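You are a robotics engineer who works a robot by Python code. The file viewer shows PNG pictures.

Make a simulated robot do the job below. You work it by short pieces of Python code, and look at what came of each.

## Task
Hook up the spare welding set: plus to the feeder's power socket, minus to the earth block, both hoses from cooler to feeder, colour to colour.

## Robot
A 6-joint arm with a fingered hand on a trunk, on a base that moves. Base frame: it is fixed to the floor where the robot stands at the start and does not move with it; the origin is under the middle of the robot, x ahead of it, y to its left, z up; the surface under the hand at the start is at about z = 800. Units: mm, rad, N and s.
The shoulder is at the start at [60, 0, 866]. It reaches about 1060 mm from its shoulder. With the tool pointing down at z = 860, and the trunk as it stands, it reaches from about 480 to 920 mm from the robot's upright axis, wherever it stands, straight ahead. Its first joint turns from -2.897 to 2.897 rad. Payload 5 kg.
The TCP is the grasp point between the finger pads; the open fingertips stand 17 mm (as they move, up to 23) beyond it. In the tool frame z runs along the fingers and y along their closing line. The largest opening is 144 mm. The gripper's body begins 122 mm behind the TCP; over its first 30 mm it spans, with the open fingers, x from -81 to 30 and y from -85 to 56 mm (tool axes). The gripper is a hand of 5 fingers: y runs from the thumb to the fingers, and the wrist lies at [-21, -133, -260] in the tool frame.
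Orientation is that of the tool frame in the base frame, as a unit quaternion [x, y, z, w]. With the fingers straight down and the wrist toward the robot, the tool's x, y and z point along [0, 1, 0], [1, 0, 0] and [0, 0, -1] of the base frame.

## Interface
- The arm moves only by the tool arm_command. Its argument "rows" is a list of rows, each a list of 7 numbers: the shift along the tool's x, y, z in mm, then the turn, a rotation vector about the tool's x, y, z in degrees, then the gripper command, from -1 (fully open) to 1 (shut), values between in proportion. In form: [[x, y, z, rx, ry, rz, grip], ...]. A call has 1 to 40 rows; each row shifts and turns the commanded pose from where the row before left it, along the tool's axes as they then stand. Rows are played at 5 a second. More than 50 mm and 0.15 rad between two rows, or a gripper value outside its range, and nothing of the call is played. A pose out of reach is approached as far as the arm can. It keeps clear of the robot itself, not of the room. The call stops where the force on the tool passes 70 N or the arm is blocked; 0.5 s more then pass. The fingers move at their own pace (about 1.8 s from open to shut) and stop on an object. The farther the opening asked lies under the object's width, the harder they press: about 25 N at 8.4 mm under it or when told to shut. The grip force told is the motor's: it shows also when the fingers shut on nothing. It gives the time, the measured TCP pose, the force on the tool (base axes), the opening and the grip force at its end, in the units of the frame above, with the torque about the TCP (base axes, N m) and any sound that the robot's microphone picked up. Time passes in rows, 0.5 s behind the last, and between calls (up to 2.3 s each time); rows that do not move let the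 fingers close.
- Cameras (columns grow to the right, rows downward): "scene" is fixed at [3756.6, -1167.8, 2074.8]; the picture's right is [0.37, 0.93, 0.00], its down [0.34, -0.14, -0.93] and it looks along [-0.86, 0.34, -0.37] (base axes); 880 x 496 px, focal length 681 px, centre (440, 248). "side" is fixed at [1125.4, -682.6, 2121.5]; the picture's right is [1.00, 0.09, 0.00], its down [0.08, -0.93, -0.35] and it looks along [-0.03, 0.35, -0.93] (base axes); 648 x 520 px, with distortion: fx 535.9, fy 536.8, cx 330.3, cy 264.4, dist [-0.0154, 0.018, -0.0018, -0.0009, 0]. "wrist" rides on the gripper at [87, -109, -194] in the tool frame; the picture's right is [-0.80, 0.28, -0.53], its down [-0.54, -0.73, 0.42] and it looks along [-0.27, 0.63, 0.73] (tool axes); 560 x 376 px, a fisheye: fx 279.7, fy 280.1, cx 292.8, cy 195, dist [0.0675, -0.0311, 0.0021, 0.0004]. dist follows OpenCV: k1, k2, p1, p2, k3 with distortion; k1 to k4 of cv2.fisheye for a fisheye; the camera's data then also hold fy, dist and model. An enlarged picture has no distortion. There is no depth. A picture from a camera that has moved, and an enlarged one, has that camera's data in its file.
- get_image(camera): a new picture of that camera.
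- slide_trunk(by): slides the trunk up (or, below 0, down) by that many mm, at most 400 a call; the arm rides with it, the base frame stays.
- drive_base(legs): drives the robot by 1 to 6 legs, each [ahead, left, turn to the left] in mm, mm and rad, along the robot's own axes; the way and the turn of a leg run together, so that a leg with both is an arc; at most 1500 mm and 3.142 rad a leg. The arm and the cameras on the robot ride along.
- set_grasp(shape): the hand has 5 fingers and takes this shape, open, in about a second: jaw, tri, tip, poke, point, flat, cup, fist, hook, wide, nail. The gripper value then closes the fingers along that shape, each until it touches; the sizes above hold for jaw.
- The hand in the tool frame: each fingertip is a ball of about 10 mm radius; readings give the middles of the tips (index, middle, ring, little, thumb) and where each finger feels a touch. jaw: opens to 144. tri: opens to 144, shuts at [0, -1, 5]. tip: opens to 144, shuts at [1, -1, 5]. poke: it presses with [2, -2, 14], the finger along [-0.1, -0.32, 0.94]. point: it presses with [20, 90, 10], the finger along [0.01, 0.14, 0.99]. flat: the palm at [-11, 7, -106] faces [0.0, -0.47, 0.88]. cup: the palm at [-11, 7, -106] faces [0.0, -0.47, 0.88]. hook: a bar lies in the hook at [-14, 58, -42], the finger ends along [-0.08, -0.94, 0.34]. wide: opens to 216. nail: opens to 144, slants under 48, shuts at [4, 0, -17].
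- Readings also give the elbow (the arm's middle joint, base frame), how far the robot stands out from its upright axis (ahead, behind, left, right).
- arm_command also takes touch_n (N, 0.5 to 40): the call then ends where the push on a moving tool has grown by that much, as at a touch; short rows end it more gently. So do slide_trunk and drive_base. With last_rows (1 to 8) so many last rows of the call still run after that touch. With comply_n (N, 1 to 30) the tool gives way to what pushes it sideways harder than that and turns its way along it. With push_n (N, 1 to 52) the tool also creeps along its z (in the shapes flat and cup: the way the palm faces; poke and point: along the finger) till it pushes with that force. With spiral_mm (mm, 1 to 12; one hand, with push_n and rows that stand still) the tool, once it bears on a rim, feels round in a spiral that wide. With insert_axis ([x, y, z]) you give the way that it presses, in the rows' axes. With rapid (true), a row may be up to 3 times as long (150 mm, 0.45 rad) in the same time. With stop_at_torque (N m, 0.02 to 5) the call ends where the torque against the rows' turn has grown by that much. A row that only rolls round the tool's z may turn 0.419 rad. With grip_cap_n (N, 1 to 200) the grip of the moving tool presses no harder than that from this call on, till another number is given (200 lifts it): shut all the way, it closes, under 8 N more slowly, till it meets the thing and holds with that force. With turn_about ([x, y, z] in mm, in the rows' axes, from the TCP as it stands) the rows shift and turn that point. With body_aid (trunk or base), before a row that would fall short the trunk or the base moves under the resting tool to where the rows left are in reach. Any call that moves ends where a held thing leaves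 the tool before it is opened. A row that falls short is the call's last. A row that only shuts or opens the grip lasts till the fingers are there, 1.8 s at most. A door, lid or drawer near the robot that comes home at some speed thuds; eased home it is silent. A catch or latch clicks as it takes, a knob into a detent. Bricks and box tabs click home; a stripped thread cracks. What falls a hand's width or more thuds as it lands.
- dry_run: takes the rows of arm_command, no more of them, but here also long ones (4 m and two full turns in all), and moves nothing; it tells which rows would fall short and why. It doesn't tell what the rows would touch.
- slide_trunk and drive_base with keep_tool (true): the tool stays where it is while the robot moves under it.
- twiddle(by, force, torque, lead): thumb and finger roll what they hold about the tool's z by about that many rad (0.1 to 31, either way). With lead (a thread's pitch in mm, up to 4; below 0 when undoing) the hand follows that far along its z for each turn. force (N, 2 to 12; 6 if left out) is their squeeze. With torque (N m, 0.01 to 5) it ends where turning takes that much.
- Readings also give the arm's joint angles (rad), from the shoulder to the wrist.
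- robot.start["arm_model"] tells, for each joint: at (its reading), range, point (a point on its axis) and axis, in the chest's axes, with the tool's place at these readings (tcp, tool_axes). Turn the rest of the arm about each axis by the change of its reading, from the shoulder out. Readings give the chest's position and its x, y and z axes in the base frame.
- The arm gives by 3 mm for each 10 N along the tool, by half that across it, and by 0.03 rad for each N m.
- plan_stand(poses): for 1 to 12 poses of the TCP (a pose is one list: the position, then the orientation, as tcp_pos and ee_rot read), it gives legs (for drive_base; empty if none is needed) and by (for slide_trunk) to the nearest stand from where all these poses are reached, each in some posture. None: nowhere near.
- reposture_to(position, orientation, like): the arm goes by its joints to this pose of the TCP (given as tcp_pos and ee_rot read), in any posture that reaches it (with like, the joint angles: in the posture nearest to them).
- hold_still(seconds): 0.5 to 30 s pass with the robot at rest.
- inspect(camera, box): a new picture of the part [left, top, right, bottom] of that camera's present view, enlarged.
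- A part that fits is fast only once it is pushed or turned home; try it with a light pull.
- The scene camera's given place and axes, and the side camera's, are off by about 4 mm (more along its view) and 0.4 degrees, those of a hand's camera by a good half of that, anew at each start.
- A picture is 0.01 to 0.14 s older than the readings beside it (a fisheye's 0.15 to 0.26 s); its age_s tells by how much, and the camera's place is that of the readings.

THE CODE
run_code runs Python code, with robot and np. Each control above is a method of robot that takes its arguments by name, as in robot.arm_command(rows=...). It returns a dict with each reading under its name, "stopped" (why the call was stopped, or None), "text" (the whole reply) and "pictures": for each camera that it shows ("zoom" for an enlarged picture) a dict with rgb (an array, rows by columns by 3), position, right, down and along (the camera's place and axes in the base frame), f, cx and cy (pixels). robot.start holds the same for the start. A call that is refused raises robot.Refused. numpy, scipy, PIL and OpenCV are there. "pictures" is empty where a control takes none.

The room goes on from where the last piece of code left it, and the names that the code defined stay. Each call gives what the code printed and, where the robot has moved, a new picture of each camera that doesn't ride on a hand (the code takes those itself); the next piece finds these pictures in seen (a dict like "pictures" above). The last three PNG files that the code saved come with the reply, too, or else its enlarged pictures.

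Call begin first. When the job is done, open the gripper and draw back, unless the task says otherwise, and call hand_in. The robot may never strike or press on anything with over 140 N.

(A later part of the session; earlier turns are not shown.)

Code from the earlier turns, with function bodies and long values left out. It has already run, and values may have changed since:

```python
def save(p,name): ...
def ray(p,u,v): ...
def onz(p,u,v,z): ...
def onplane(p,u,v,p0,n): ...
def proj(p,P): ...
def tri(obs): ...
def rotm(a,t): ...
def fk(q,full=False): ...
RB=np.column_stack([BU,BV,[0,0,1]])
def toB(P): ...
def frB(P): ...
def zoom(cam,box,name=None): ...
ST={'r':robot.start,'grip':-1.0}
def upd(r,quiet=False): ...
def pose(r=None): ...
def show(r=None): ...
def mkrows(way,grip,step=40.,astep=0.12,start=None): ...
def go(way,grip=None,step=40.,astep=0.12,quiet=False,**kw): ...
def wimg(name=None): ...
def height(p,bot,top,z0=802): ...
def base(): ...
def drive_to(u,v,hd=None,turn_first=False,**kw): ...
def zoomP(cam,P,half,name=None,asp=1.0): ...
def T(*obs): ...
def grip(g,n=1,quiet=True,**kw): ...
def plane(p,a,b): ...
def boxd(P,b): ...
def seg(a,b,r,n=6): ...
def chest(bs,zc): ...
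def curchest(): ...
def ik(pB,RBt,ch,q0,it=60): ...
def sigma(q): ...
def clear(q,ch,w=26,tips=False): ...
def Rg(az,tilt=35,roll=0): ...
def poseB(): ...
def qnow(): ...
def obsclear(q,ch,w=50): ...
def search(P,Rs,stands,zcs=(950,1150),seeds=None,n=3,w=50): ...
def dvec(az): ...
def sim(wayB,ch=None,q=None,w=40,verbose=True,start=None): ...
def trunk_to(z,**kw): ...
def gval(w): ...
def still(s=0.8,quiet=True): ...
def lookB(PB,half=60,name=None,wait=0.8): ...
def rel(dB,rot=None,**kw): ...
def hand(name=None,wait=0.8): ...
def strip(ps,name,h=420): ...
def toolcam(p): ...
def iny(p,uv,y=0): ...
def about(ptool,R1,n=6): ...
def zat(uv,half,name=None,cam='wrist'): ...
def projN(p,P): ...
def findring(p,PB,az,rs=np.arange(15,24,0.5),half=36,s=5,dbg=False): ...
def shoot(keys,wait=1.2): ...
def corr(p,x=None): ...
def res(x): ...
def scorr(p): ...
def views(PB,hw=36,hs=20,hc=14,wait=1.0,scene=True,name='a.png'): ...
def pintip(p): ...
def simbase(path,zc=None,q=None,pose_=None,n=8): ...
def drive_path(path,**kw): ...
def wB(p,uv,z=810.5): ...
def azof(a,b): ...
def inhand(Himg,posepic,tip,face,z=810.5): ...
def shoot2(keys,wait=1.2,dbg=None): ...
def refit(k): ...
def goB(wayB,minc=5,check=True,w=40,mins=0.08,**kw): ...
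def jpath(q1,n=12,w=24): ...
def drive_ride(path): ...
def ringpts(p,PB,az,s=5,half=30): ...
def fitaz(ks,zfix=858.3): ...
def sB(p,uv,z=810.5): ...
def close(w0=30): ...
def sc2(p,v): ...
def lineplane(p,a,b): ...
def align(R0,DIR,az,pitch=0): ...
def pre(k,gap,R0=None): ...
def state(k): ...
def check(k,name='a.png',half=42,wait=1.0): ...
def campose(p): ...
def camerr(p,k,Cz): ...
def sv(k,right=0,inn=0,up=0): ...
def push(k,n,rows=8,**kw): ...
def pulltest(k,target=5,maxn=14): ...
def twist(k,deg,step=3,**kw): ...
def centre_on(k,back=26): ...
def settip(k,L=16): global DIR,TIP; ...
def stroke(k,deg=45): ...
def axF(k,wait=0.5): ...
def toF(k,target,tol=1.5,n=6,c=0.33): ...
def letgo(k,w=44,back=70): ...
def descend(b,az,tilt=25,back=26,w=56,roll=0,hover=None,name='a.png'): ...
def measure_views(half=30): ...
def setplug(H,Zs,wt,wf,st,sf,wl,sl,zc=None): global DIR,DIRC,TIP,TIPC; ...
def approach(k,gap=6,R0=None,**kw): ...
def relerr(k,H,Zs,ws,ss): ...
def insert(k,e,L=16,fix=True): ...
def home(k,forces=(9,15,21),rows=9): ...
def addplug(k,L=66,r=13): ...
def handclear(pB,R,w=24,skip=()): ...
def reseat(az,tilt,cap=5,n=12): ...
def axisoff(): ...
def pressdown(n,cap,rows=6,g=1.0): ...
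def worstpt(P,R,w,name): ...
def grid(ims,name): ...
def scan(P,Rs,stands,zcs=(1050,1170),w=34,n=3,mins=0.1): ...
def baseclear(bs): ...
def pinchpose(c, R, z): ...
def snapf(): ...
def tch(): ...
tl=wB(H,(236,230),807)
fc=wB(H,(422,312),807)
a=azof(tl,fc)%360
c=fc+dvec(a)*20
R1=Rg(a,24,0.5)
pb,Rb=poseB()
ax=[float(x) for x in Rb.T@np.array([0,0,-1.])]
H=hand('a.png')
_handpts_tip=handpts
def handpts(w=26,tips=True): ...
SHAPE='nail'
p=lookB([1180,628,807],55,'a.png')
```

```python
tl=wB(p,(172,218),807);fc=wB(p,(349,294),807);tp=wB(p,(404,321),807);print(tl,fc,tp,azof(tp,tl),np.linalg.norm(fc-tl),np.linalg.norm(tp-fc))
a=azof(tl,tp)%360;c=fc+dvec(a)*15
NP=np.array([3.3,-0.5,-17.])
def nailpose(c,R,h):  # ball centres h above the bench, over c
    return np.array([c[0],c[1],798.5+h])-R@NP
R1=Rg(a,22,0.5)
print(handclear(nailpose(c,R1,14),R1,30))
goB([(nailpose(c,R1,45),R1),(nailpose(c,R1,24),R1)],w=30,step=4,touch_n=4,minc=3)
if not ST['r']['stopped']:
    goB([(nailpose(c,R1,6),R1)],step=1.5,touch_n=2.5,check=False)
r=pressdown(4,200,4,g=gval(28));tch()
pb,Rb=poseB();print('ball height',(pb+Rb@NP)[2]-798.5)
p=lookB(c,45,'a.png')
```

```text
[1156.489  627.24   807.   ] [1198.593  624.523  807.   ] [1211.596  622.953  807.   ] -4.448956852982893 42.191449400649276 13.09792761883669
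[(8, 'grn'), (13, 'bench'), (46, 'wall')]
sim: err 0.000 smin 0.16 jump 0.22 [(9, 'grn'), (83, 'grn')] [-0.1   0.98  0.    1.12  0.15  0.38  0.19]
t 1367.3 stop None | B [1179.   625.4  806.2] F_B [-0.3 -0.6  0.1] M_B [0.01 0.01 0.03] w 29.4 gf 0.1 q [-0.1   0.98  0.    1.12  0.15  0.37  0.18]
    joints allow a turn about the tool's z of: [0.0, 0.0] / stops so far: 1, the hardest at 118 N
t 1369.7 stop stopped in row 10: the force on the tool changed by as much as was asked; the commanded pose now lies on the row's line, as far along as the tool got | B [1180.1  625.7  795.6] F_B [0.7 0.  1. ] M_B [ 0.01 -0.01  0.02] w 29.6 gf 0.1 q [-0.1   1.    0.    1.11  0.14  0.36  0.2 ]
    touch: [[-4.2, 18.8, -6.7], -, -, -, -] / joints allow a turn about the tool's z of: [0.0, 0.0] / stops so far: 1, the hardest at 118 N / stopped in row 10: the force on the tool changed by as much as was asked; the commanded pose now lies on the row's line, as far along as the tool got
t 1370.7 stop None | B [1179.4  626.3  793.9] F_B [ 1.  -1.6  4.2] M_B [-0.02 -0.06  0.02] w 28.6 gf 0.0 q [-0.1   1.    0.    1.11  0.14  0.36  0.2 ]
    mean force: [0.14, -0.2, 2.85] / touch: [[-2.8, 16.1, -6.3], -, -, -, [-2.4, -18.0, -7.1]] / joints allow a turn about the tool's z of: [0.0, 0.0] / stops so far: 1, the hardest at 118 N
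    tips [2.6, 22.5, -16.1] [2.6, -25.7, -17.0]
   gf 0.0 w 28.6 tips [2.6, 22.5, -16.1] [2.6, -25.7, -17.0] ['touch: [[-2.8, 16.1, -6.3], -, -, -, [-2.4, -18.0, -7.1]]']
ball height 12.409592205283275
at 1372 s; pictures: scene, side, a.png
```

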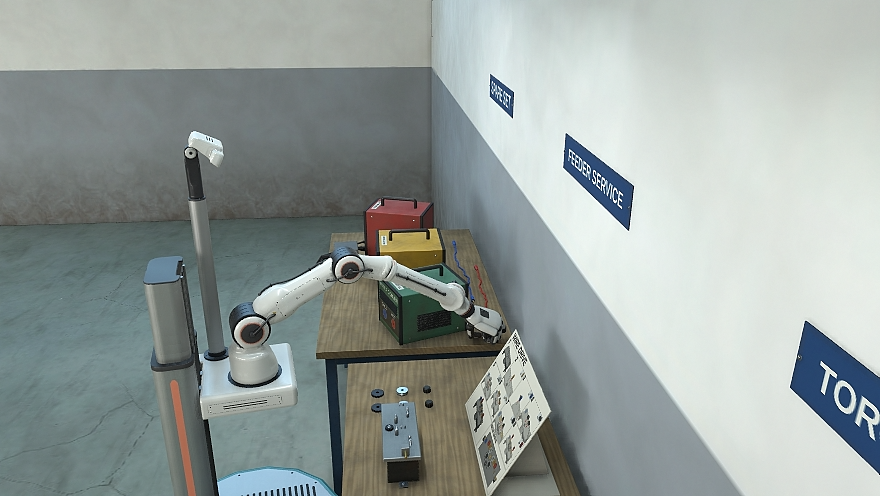

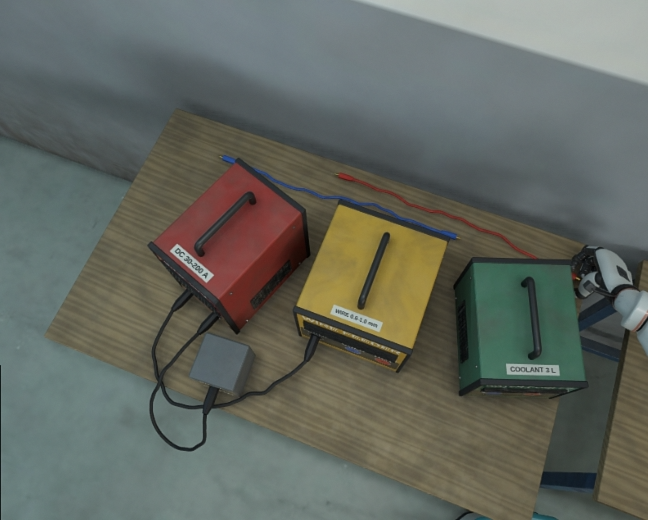

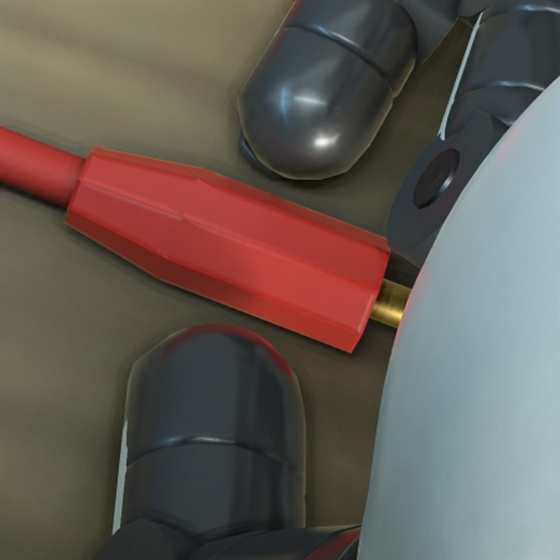

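```python
r=pressdown(3,5,7);tch()
r=pressdown(3,10,3);tch()
rel([0,0,16],step=4,quiet=True);tch()
p=lookB(c+[0,0,16],45,'a.png');tch()
still(4);tch()
p=lookB(c+[0,0,16],45,'b.png');tch()
```

```text
t 1373.4 stop None | B [1179.6  626.1  793.4] F_B [-0.2 -0.4  1.6] M_B [-0.01 -0.02  0.  ] w 10.3 gf 4.8 q [-0.1   1.    0.    1.11  0.14  0.36  0.2 ]
    mean force: [0.01, -0.01, 2.57] / touch: [[3.0, 5.9, -13.9], -, -, -, [1.9, -8.6, -13.8]] / joints allow a turn about the tool's z of: [0.0, 0.0] / stops so far: 1, the hardest at 118 N
    tips [4.5, 14.6, -16.5] [4.6, -19.1, -17.5]
   gf 4.8 w 10.3 tips [4.5, 14.6, -16.5] [4.6, -19.1, -17.5] ['touch: [[3.0, 5.9, -13.9], -, -, -, [1.9, -8.6, -13.8]]']
t 1374.2 stop None | B [1179.4  625.7  793.8] F_B [-1.4 -0.8  3.9] M_B [-0.02  0.   -0.01] w 8.8 gf 10.1 q [-0.1   1.    0.    1.11  0.14  0.36  0.2 ]
    mean force: [-0.11, -0.66, 2.92] / touch: [[4.0, 6.5, -16.0], -, -, -, [2.5, -8.5, -14.4]] / joints allow a turn about the tool's z of: [0.0, 0.0] / stops so far: 1, the hardest at 118 N
    tips [4.6, 13.3, -15.8] [2.5, -17.6, -17.8]
   gf 10.1 w 8.8 tips [4.6, 13.3, -15.8] [2.5, -17.6, -17.8] ['touch: [[4.0, 6.5, -16.0], -, -, -, [2.5, -8.5, -14.4]]']
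   gf 4.6 w 8.9 tips [5.0, 13.6, -16.1] [3.4, -17.8, -17.1] ['touch: [[4.5, 4.8, -14.2], -, -, -, [2.3, -9.0, -16.0]]']
   gf 4.8 w 8.9 tips [5.0, 13.6, -16.1] [3.4, -17.8, -17.1] ['touch: [[3.7, 4.3, -15.2], -, -, -, [2.3, -8.9, -16.5]]']
   gf 4.5 w 8.9 tips [5.0, 13.6, -16.1] [3.4, -17.8, -17.1] ['touch: [[4.2, 4.8, -15.5], -, -, -, [1.5, -9.4, -16.5]]']
   gf 4.4 w 8.9 tips [5.0, 13.6, -16.1] [3.4, -17.8, -17.1] ['touch: [[4.0, 5.1, -15.3], -, -, -, [2.2, -9.0, -16.0]]']
at 1381 s; pictures: scene, side, a.png, b.png
```

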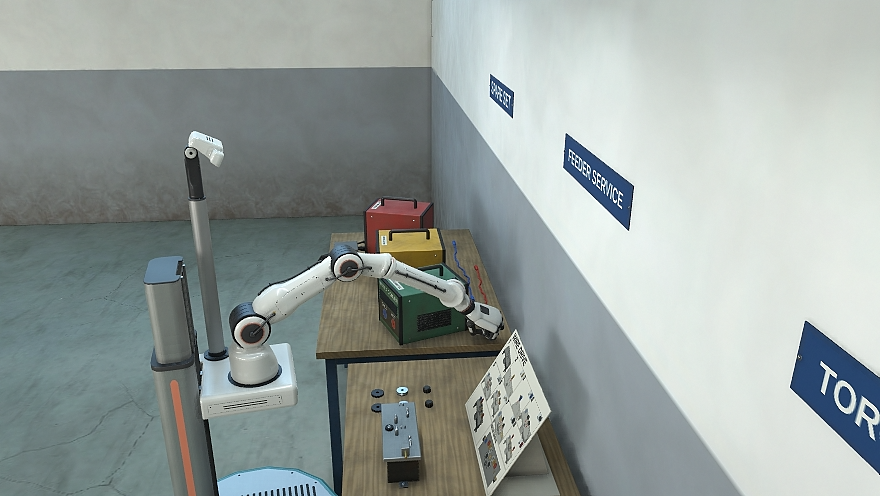

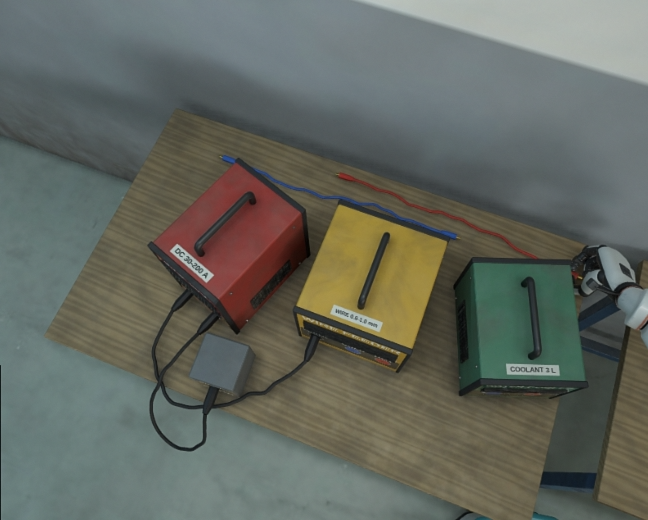

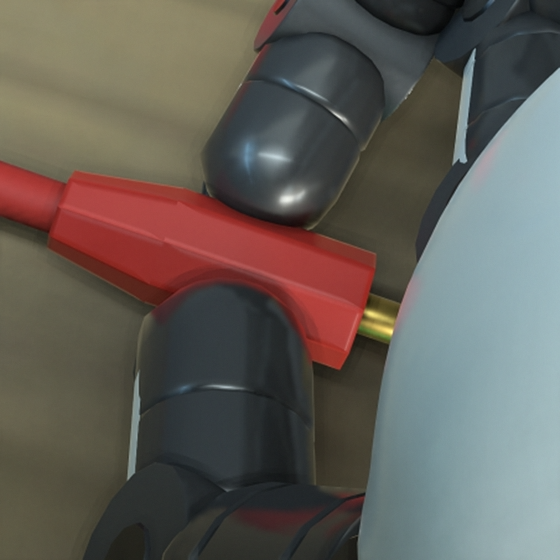

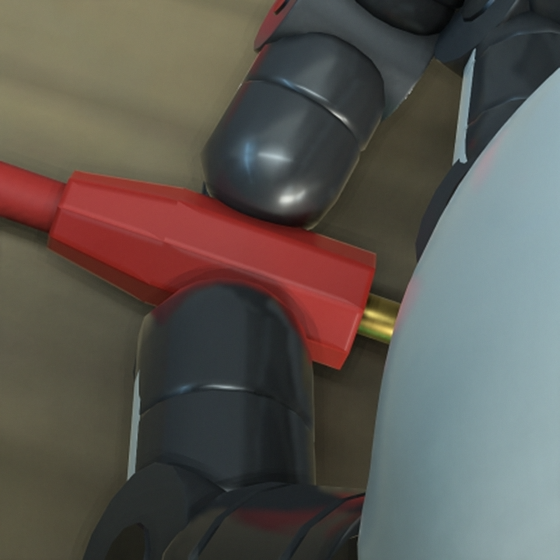

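```python
grip(1,4,grip_cap_n=22);tch()
goB([([1185,615,880],Rg(177,22,0))],w=14,step=10,quiet=True);tch()
way=[([1195,590,1000],Rg(177,22,0)),([1200,570,1150],Rg(177,22,-10))]
s=sim(way,w=14)
ch=chest(base(),1170)
st=(np.array([1200,570,1270.]),Rg(177,22,-10))
for way2 in ([([1210,560,1400],Rg(177,22,-25)),([1220,555,1520],Rg(177,22,-35)),([1285,350,1520],Rg(177,22,-35)),([1280,200,1520],Rg(177,22,-25))],):
    s2=sim(way2,ch=ch,q=s['q'],start=st,w=14)
```

```text
gf 9.8 w 8.3 tips [5.0, 13.6, -16.1] [4.5, -18.5, -18.0] ['touch: [[3.9, 6.0, -14.8], -, -, -, [2.8, -8.4, -15.7]]']
   gf 9.6 w 8.2 tips [5.0, 13.6, -16.1] [4.5, -18.5, -18.0] ['touch: [[4.4, 6.3, -15.1], -, -, -, [3.1, -8.5, -16.0]]']
sim: err 0.000 smin 0.21 jump 0.04 [(60, 'grn'), (103, 'grn')] [-0.11  0.42  0.    1.24 -0.09  0.68  0.21]
sim: err 0.000 smin 0.15 jump 0.11 [(128, 'wall'), (274, 'wall')] [-0.34 -0.65  0.    1.81 -0.55  1.02  0.39]
at 1384 s; pictures: scene, side
```

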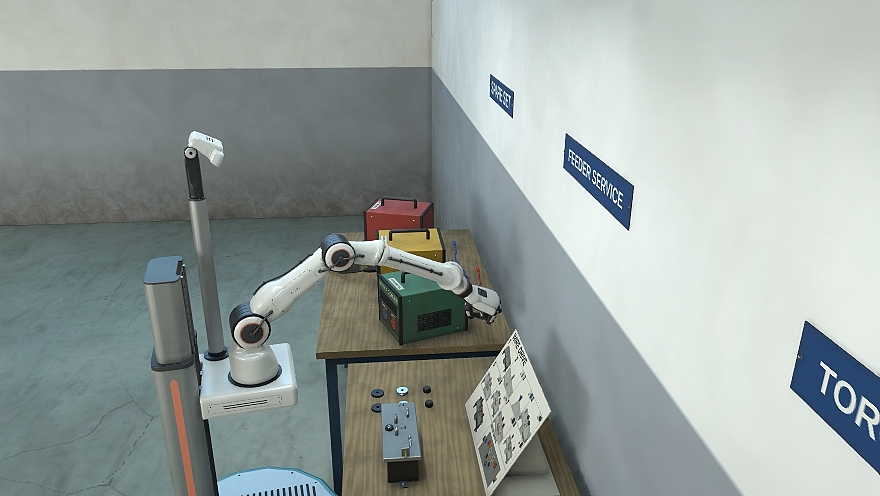

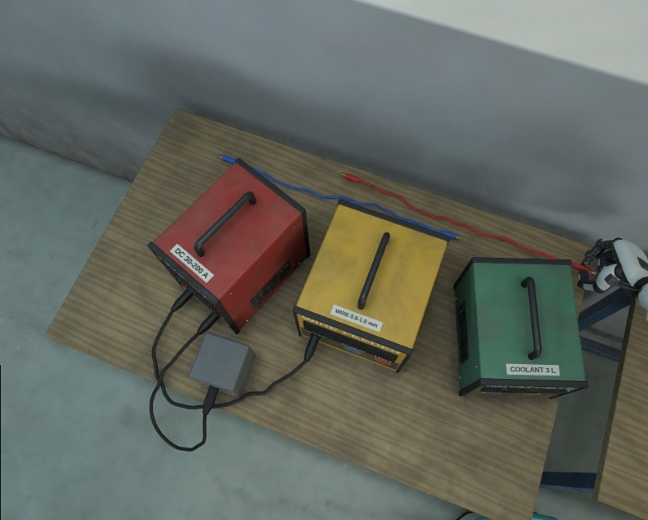

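```python
goB([([1195,612,1000],Rg(177,22,0)),([1200,610,1130],Rg(177,22,-10))],w=14,step=15,astep=0.05);tch()
trunk_to(1170);tch()
H=hand('a.png')
```

```text
sim: err 0.000 smin 0.22 jump 0.06 [(61, 'grn'), (104, 'grn')] [-0.09  0.56  0.    1.09 -0.08  0.7   0.18]
t 1387.9 stop None | B [1201.2  609.3 1131.1] F_B [-1.7  0.5 -1.1] M_B [ 0.02 -0.07  0.03] w 7.5 gf 9.9 q [-0.09  0.56  0.    1.08 -0.08  0.7   0.18]
    touch: [[3.6, 5.8, -14.6], -, -, -, [3.3, -9.3, -15.3]] / joints allow a turn about the tool's z of: [0.698, -1.047] / stops so far: 1, the hardest at 118 N
   gf 9.9 w 7.5 tips [4.3, 13.5, -15.7] [4.0, -16.7, -18.1] ['touch: [[3.6, 5.8, -14.6], -, -, -, [3.3, -9.3, -15.3]]']
t 1390.0 stop None | B [1199.9  610.6 1251.8] F_B [1.  0.3 0.2] M_B [ 0.   -0.07  0.03] w 7.5 gf 10.1 q [-0.09  0.56  0.    1.08 -0.09  0.71  0.18]
    touch: [[3.6, 5.7, -15.3], -, -, -, [1.9, -8.9, -14.4]] / stops so far: 1, the hardest at 118 N
   chest 1170.9
   gf 10.1 w 7.5 tips [4.3, 13.5, -15.7] [4.0, -16.7, -18.1] ['touch: [[3.6, 5.7, -15.3], -, -, -, [1.9, -8.9, -14.4]]']
at 1391 s; pictures: scene, side, a.png
```

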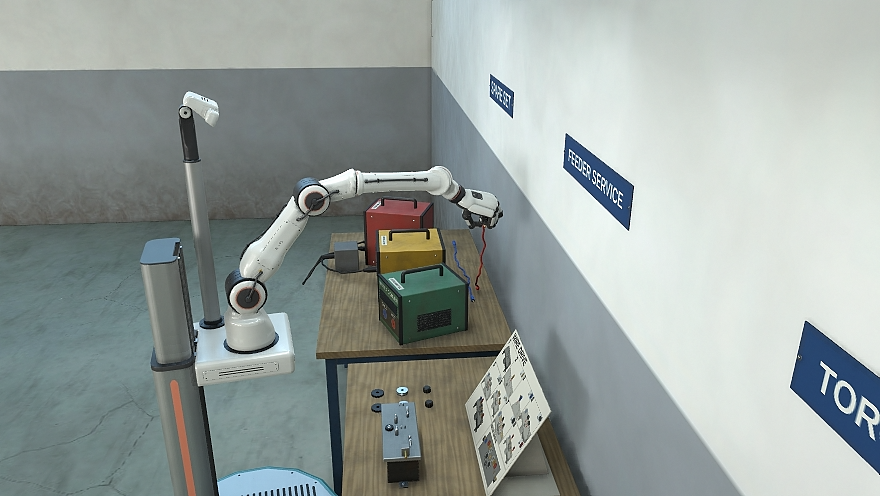

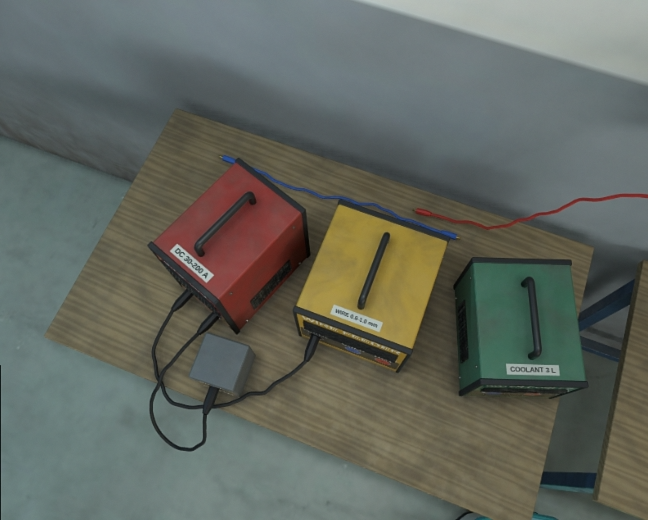

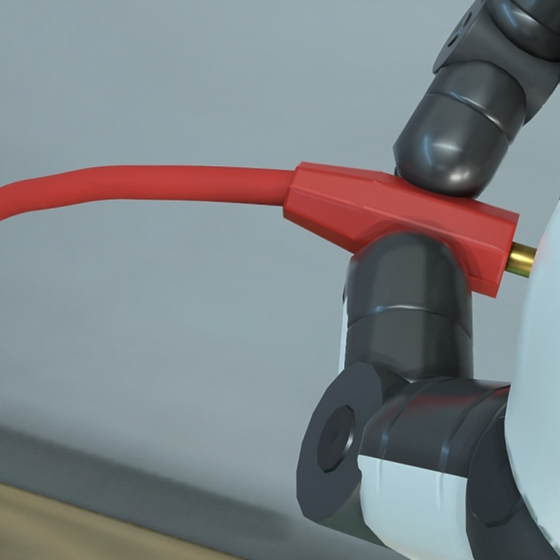

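```python
goB([([1215,605,1380],Rg(177,5,-25)),([1235,595,1470],Rg(177,-5,-35))],w=14,step=12,astep=0.05);tch()
still(1.0)
goB([([1260,590,1520],Rg(177,-8,-38))],w=14,step=8,astep=0.05);tch()
H=hand('a.png',wait=2)
```

```text
sim: err 0.000 smin 0.20 jump 0.13 [(87, 'wall'), (235, 'wall')] [-0.28  0.43  0.    0.91 -1.07  0.92  0.54]
t 1395.3 stop None | B [1233.9  593.7 1469. ] F_B [-0.2  0.  -0.5] M_B [-0.01 -0.03  0.02] w 6.7 gf 19.2 q [-0.29  0.44  0.    0.9  -1.08  0.93  0.53]
    touch: [[3.9, 4.4, -12.4], -, -, -, [4.9, -9.3, -10.4]] / joints allow a turn about the tool's z of: [0.524, -0.873] / stops so far: 1, the hardest at 118 N
   gf 19.2 w 6.7 tips [4.6, 11.5, -15.9] [4.0, -16.7, -18.1] ['touch: [[3.9, 4.4, -12.4], -, -, -, [4.9, -9.3, -10.4]]']
sim: err 0.000 smin 0.19 jump 0.05 [(137, 'wall'), (311, 'wall')] [-0.27  0.43  0.    0.82 -1.11  0.98  0.45]
t 1399.6 stop None | B [1262.2  589.3 1519.4] F_B [-0.2  0.4 -0.8] M_B [-0.01 -0.01 -0.01] w 5.6 gf 21.6 q [-0.27  0.43  0.    0.82 -1.1   0.97  0.45]
    touch: [[5.0, 5.7, -9.3], -, -, -, [6.1, -9.2, -8.7]] / joints allow a turn about the tool's z of: [0.524, -0.873] / stops so far: 1, the hardest at 118 N
   gf 21.6 w 5.6 tips [4.9, 11.9, -15.0] [3.5, -15.7, -17.1] ['touch: [[5.0, 5.7, -9.3], -, -, -, [6.1, -9.2, -8.7]]']
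at 1402 s; pictures: scene, side, a.png
```

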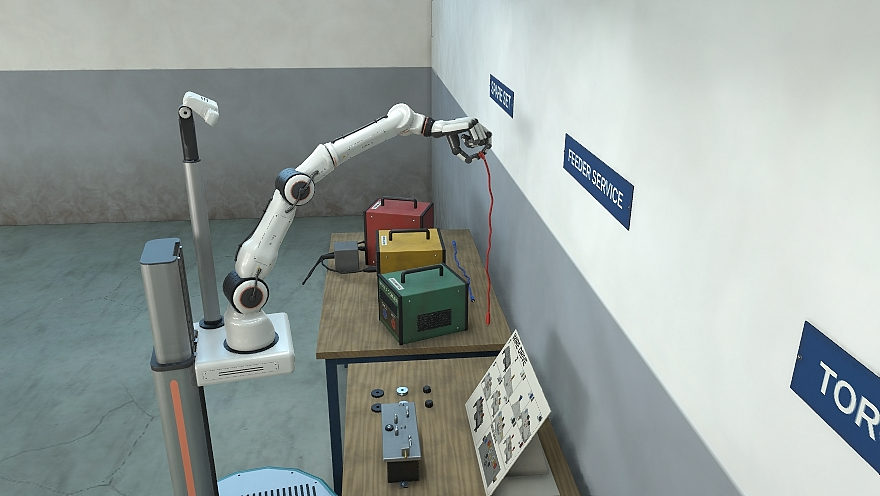

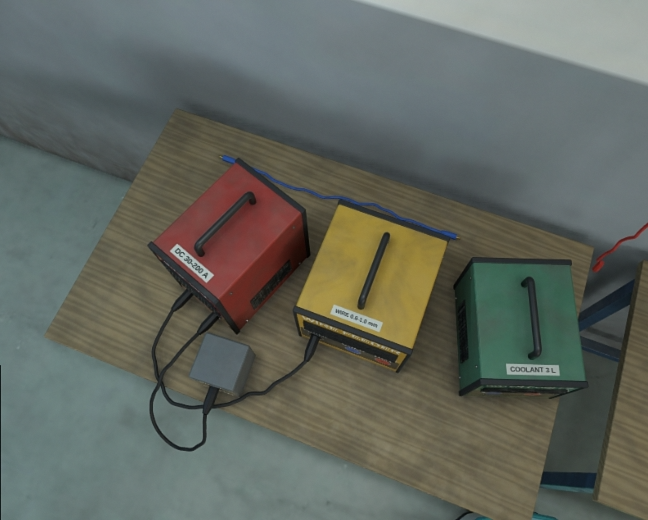

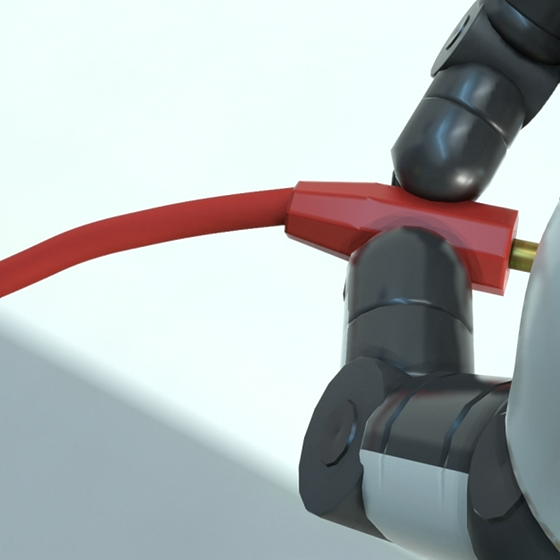

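```python
grip(1,2,grip_cap_n=11);tch()
goB([([1325,480,1525],Rg(177,-8,-25)),([1335,330,1525],Rg(177,-8,-10))],w=14,step=12,astep=0.05);tch()
H=hand('a.png',wait=1);tch()
```

```text
gf 11.4 w 5.7 tips [4.9, 11.9, -15.0] [4.0, -17.1, -17.7] ['touch: [[4.6, 5.2, -11.9], -, -, -, [4.7, -9.1, -10.7]]']
sim: err 0.000 smin 0.20 jump 0.08 [(160, 'wall'), (333, 'wall')] [-0.27 -0.02  0.    1.09 -0.97  1.66 -0.11]
t 1412.3 stop None | B [1333.7  329.5 1525.5] F_B [ 0.1  0.9 -0.7] M_B [-0.02 -0.03 -0.01] w 5.5 gf 11.0 q [-0.28 -0.02  0.    1.09 -0.97  1.65 -0.11]
    touch: [[4.2, 5.2, -12.1], -, -, -, [4.4, -8.7, -10.4]] / joints allow a turn about the tool's z of: [1.047, -1.222] / stops so far: 1, the hardest at 118 N
   gf 11.0 w 5.5 tips [4.9, 11.9, -15.0] [4.0, -17.1, -17.7] ['touch: [[4.2, 5.2, -12.1], -, -, -, [4.4, -8.7, -10.4]]']
   gf 10.7 w 5.5 tips [4.9, 11.9, -15.0] [4.0, -17.1, -17.7] ['touch: [[4.4, 5.0, -12.6], -, -, -, [5.8, -9.2, -10.3]]']
at 1414 s; pictures: scene, side, a.png
```

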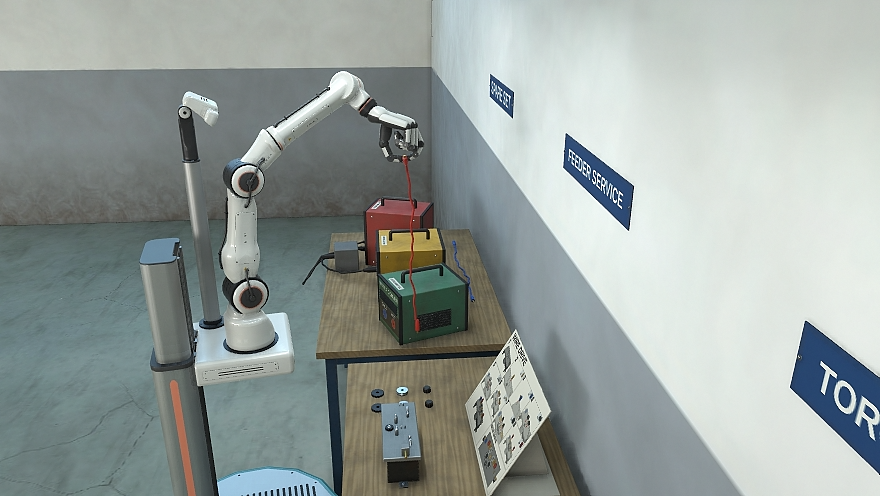

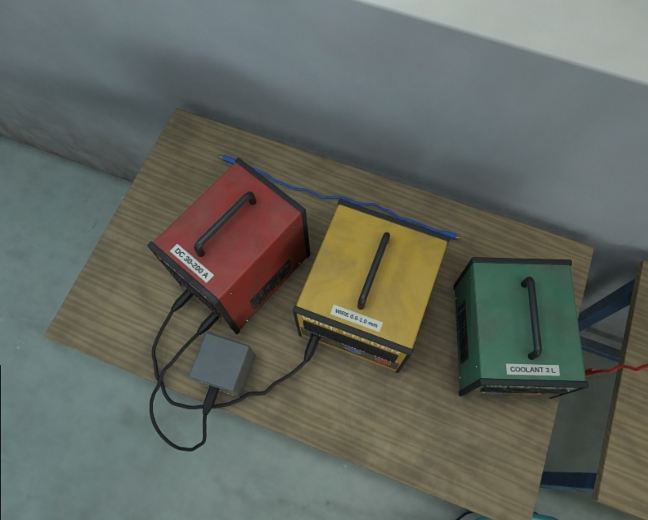

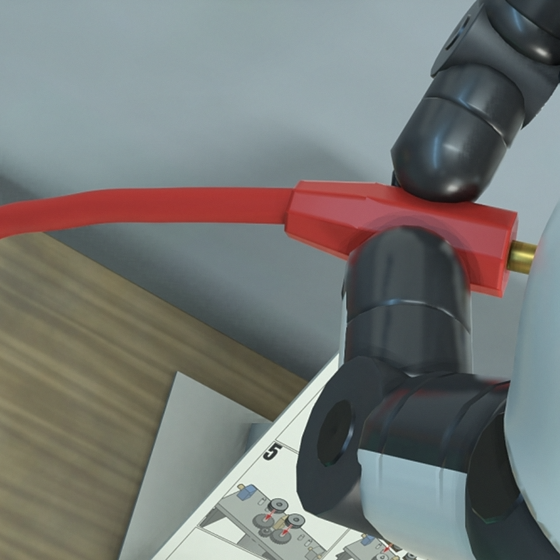

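```python
goB([([1365,330,1530],Rg(177,-8,-10))],w=14,step=8,quiet=True)
drive_to(1483,-470,100);tch()
still(3)
Zs=zoom('side',[448,340,648,500],'a.png');Sc=zoom('scene',[250,200,480,380],'b.png')
print(poseB()[0])
```

```text
t 1420.7 stop None | B [1364.3   98.7 1528. ] F_B [-0.6 -1.4 -1. ] M_B [ 0.    0.   -0.01] w 5.5 gf 11.0 q [-0.2  -0.04  0.    1.09 -0.92  1.64 -0.17]
    touch: [[4.5, 5.1, -11.6], -, -, -, [5.0, -8.0, -10.0]] / stops so far: 1, the hardest at 118 N
   base [1483.1 -471.5  100.3]
   gf 11.0 w 5.5 tips [4.9, 11.9, -15.0] [4.0, -17.1, -17.7] ['touch: [[4.5, 5.1, -11.6], -, -, -, [5.0, -8.0, -10.0]]']
[1364.461   98.735 1528.4  ]
at 1425 s; pictures: scene, side, a.png, b.png
```

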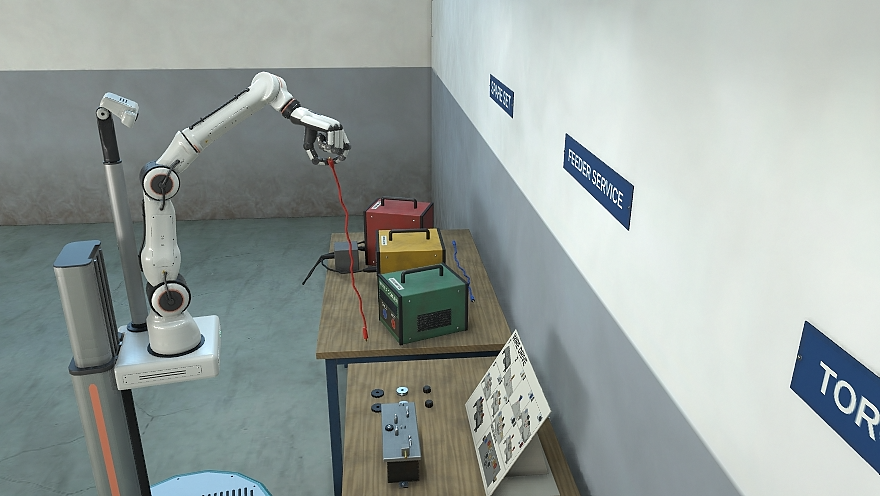

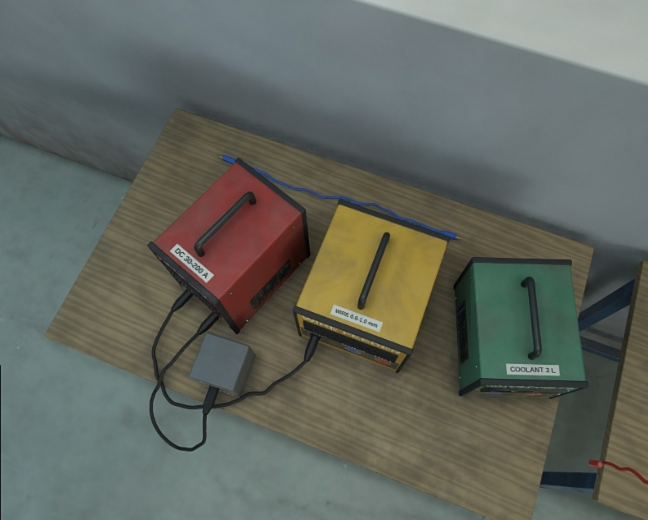

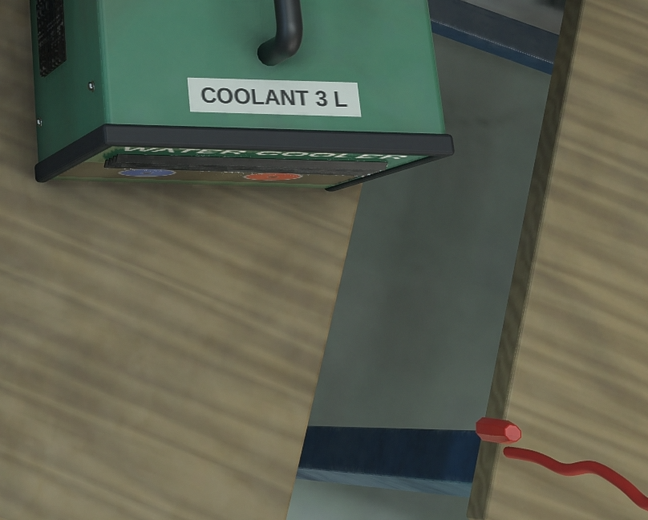

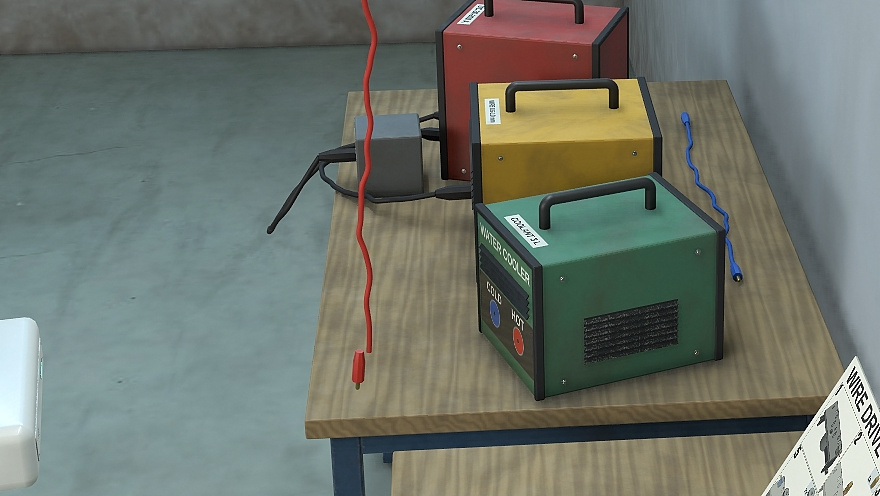

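```python
print(T((sc2(Zs,150),478,428),(Sc,358,388)))
still(8);tch()
drive_to(900,-480,100,touch_n=25);tch()
still(6)
Zs=zoom('side',[260,300,560,520],'a.png');Sc=zoom('scene',[250,180,480,360],'b.png')
print(poseB()[0])
```

```text
(array([1307.9,  116.4,  896. ]), [42.8, 42.8])
   gf 11.0 w 5.1 tips [3.6, 12.4, -14.2] [3.9, -16.7, -16.8] ['touch: [[3.3, 6.0, -10.7], -, -, -, [4.0, -9.0, -8.9]]']
t 1448.7 stop None | B [ 779.9   91.4 1528.2] F_B [ 0.5 -0.1  0.4] M_B [ 0.01 -0.03 -0.03] w 6.0 gf 11.2 q [-0.2  -0.04  0.    1.1  -0.92  1.64 -0.16]
    touch: [[4.3, 4.7, -10.6], -, -, -, [4.4, -9.0, -10.8]] / stops so far: 1, the hardest at 118 N
   base [ 900.6 -479.1  100. ]
   gf 11.2 w 6.0 tips [5.1, 12.3, -15.9] [3.9, -16.6, -18.2] ['touch: [[4.3, 4.7, -10.6], -, -, -, [4.4, -9.0, -10.8]]']
[ 779.886   91.382 1528.2  ]
at 1455 s; pictures: scene, side, a.png, b.png
```

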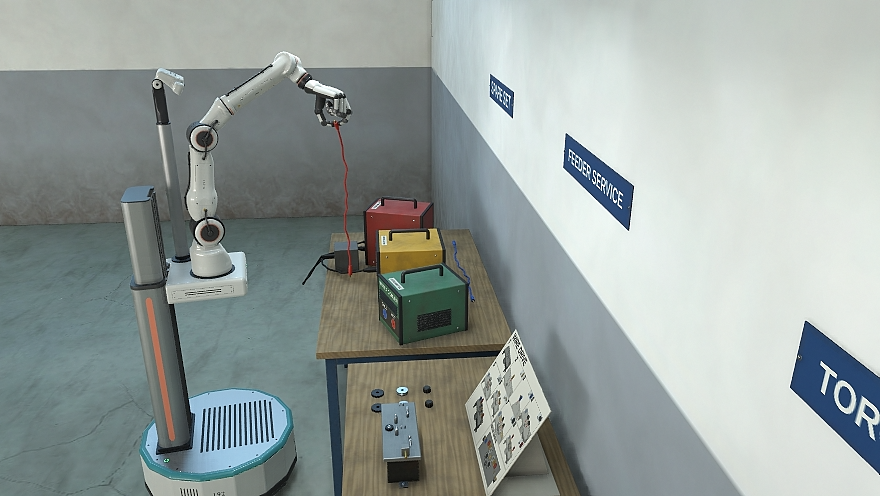

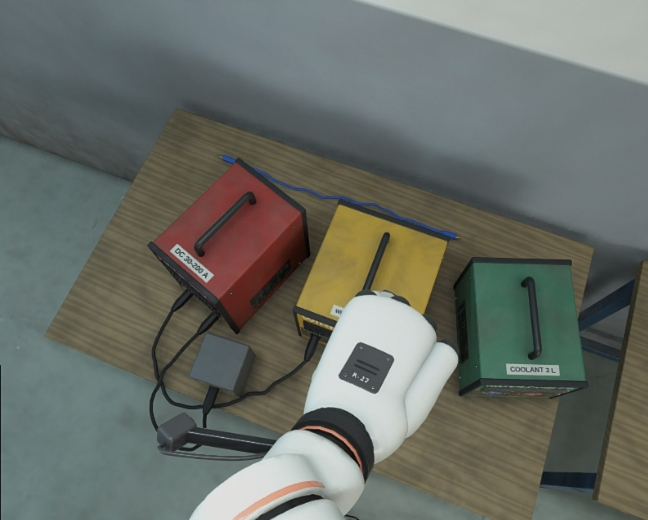

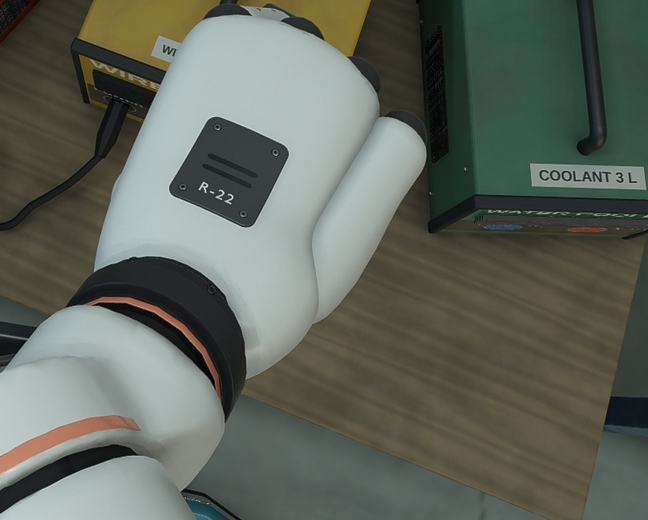

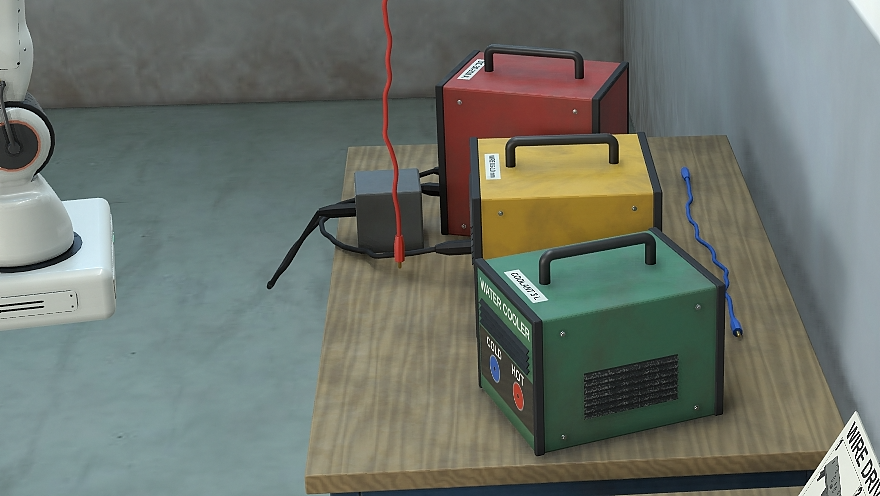

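```python
W=wimg();save(W,'a.png')
for uu in (690,720,750):
    o,d=ray(Sc,400,268);o=toB(o);d=RB.T@d;print((o+d*(uu-o[0])/d[0]).round())
H=hand('b.png',wait=0)
print(base(),qnow())
```

```text
[690. 112. 856.]
[720. 114. 870.]
[750. 115. 883.]
[ 900.648 -479.12    99.979] [-0.204 -0.042  0.     1.096 -0.923  1.639 -0.164]
at 1455 s; pictures: a.png, b.png
```

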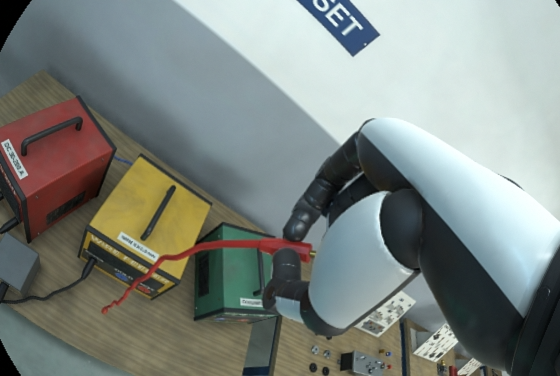

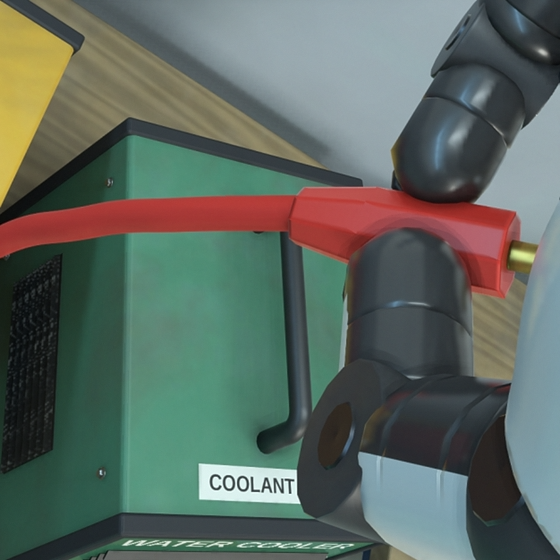

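```python
Zw=zoom('wrist',[70,270,150,350],'a.png');Sc=zoom('scene',[320,230,400,310],'b.png')
```

```text
at 1455 s; pictures: a.png, b.png
```

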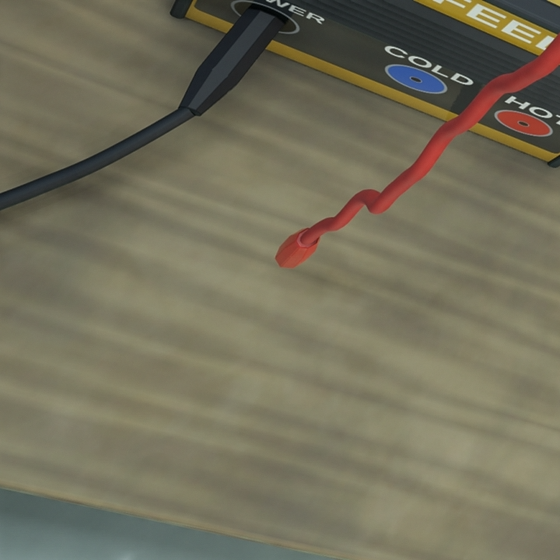

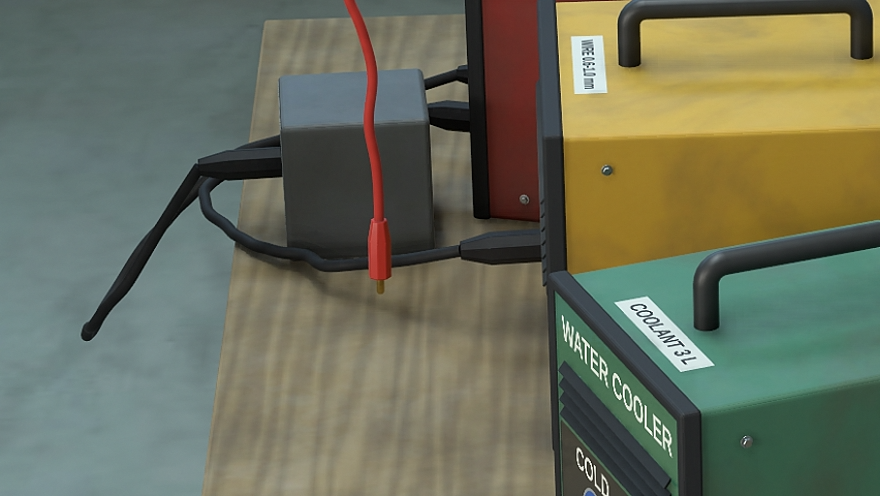

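```python
X,e=T((corr(Zw),288,257),(Sc,380,278));print(X,e,'TCP',poseB()[0])
off=X-poseB()[0]
zt=poseB()[0][2]-(X[2]-13-798.5);print('TCP z at touch',zt)
R_=lambda a,t,r=0:Rg(a,t,r)
wayA=[([672-off[0],125-off[1],zt+10],R_(177,-8,-10)),([680-off[0],118-off[1],zt-5],R_(177,-8,-10)),([740-off[0],70-off[1],zt-50],R_(177,-5,-8)),([860-off[0],35-off[1],zt-170],R_(177,0,-4))]
s=sim(wayA,w=14)
print([w[0] for w in wayA])
```

```text
[722.6 110.5 881.4] [3.2, 3.2] TCP [ 779.886   91.382 1528.2  ]
TCP z at touch 1458.3000000000002
sim: err 0.000 smin 0.26 jump 0.11 [(302, 'yel'), (481, 'yel')] [ 0.32 -0.47  0.    2.05 -0.19  0.99 -0.39]
[[np.float64(729.2864806514433), np.float64(105.88214977284203), np.float64(1468.3000000000002)], [np.float64(737.2864806514433), np.float64(98.88214977284203), np.float64(1453.3000000000002)], [np.float64(797.2864806514433), np.float64(50.88214977284203), np.float64(1408.3000000000002)], [np.float64(917.2864806514433), np.float64(15.882149772842027), np.float64(1288.3000000000002)]]
at 1455 s; pictures: none, as the robot has not moved
```

```python
goB(wayA[:1],w=14,step=6,quiet=True);still(1.5)
goB(wayA[1:3],w=14,step=6,quiet=True);tch()
q_,em,bc=simbase([(1020,-590,100)])
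if em<0.01: drive_to(1020,-590,100,keep_tool=True)
goB(wayA[3:],w=14,step=8,quiet=True);tch()
still(0.8)
Sc=zoom('scene',[290,200,450,360],'b.png');W=wimg();save(W,'a.png')
```

```text
gf 5.0 w 6.6 tips [5.1, 12.3, -15.9] [3.9, -16.6, -18.2] ['touch: [[2.1, 6.1, -12.5], -, -, -, [3.2, -8.6, -11.2]]']
simbase err 0.000 s 0.28 jump 0.07 baseclear 260 [-0.33  0.12  0.    1.22 -0.89  1.4   0.17]
t 1468.2 stop None | B [ 797.1   51.3 1409.7] F_B [ 0.3 -0.2  0.5] M_B [ 0.02 -0.04 -0.01] w 6.7 gf 5.1 q [-0.32  0.11  0.    1.23 -0.88  1.38  0.19]
    touch: [[3.4, 4.7, -11.9], -, -, -, [3.6, -9.0, -10.7]] / stops so far: 1, the hardest at 118 N
   base [1021.2 -587.6  100.2]
   gf 5.7 w 7.1 tips [5.1, 12.3, -15.9] [3.9, -16.6, -18.2] ['touch: [[2.9, 4.6, -11.6], -, -, -, [2.0, -8.7, -9.9]]']
at 1474 s; pictures: scene, side, b.png, a.png
```

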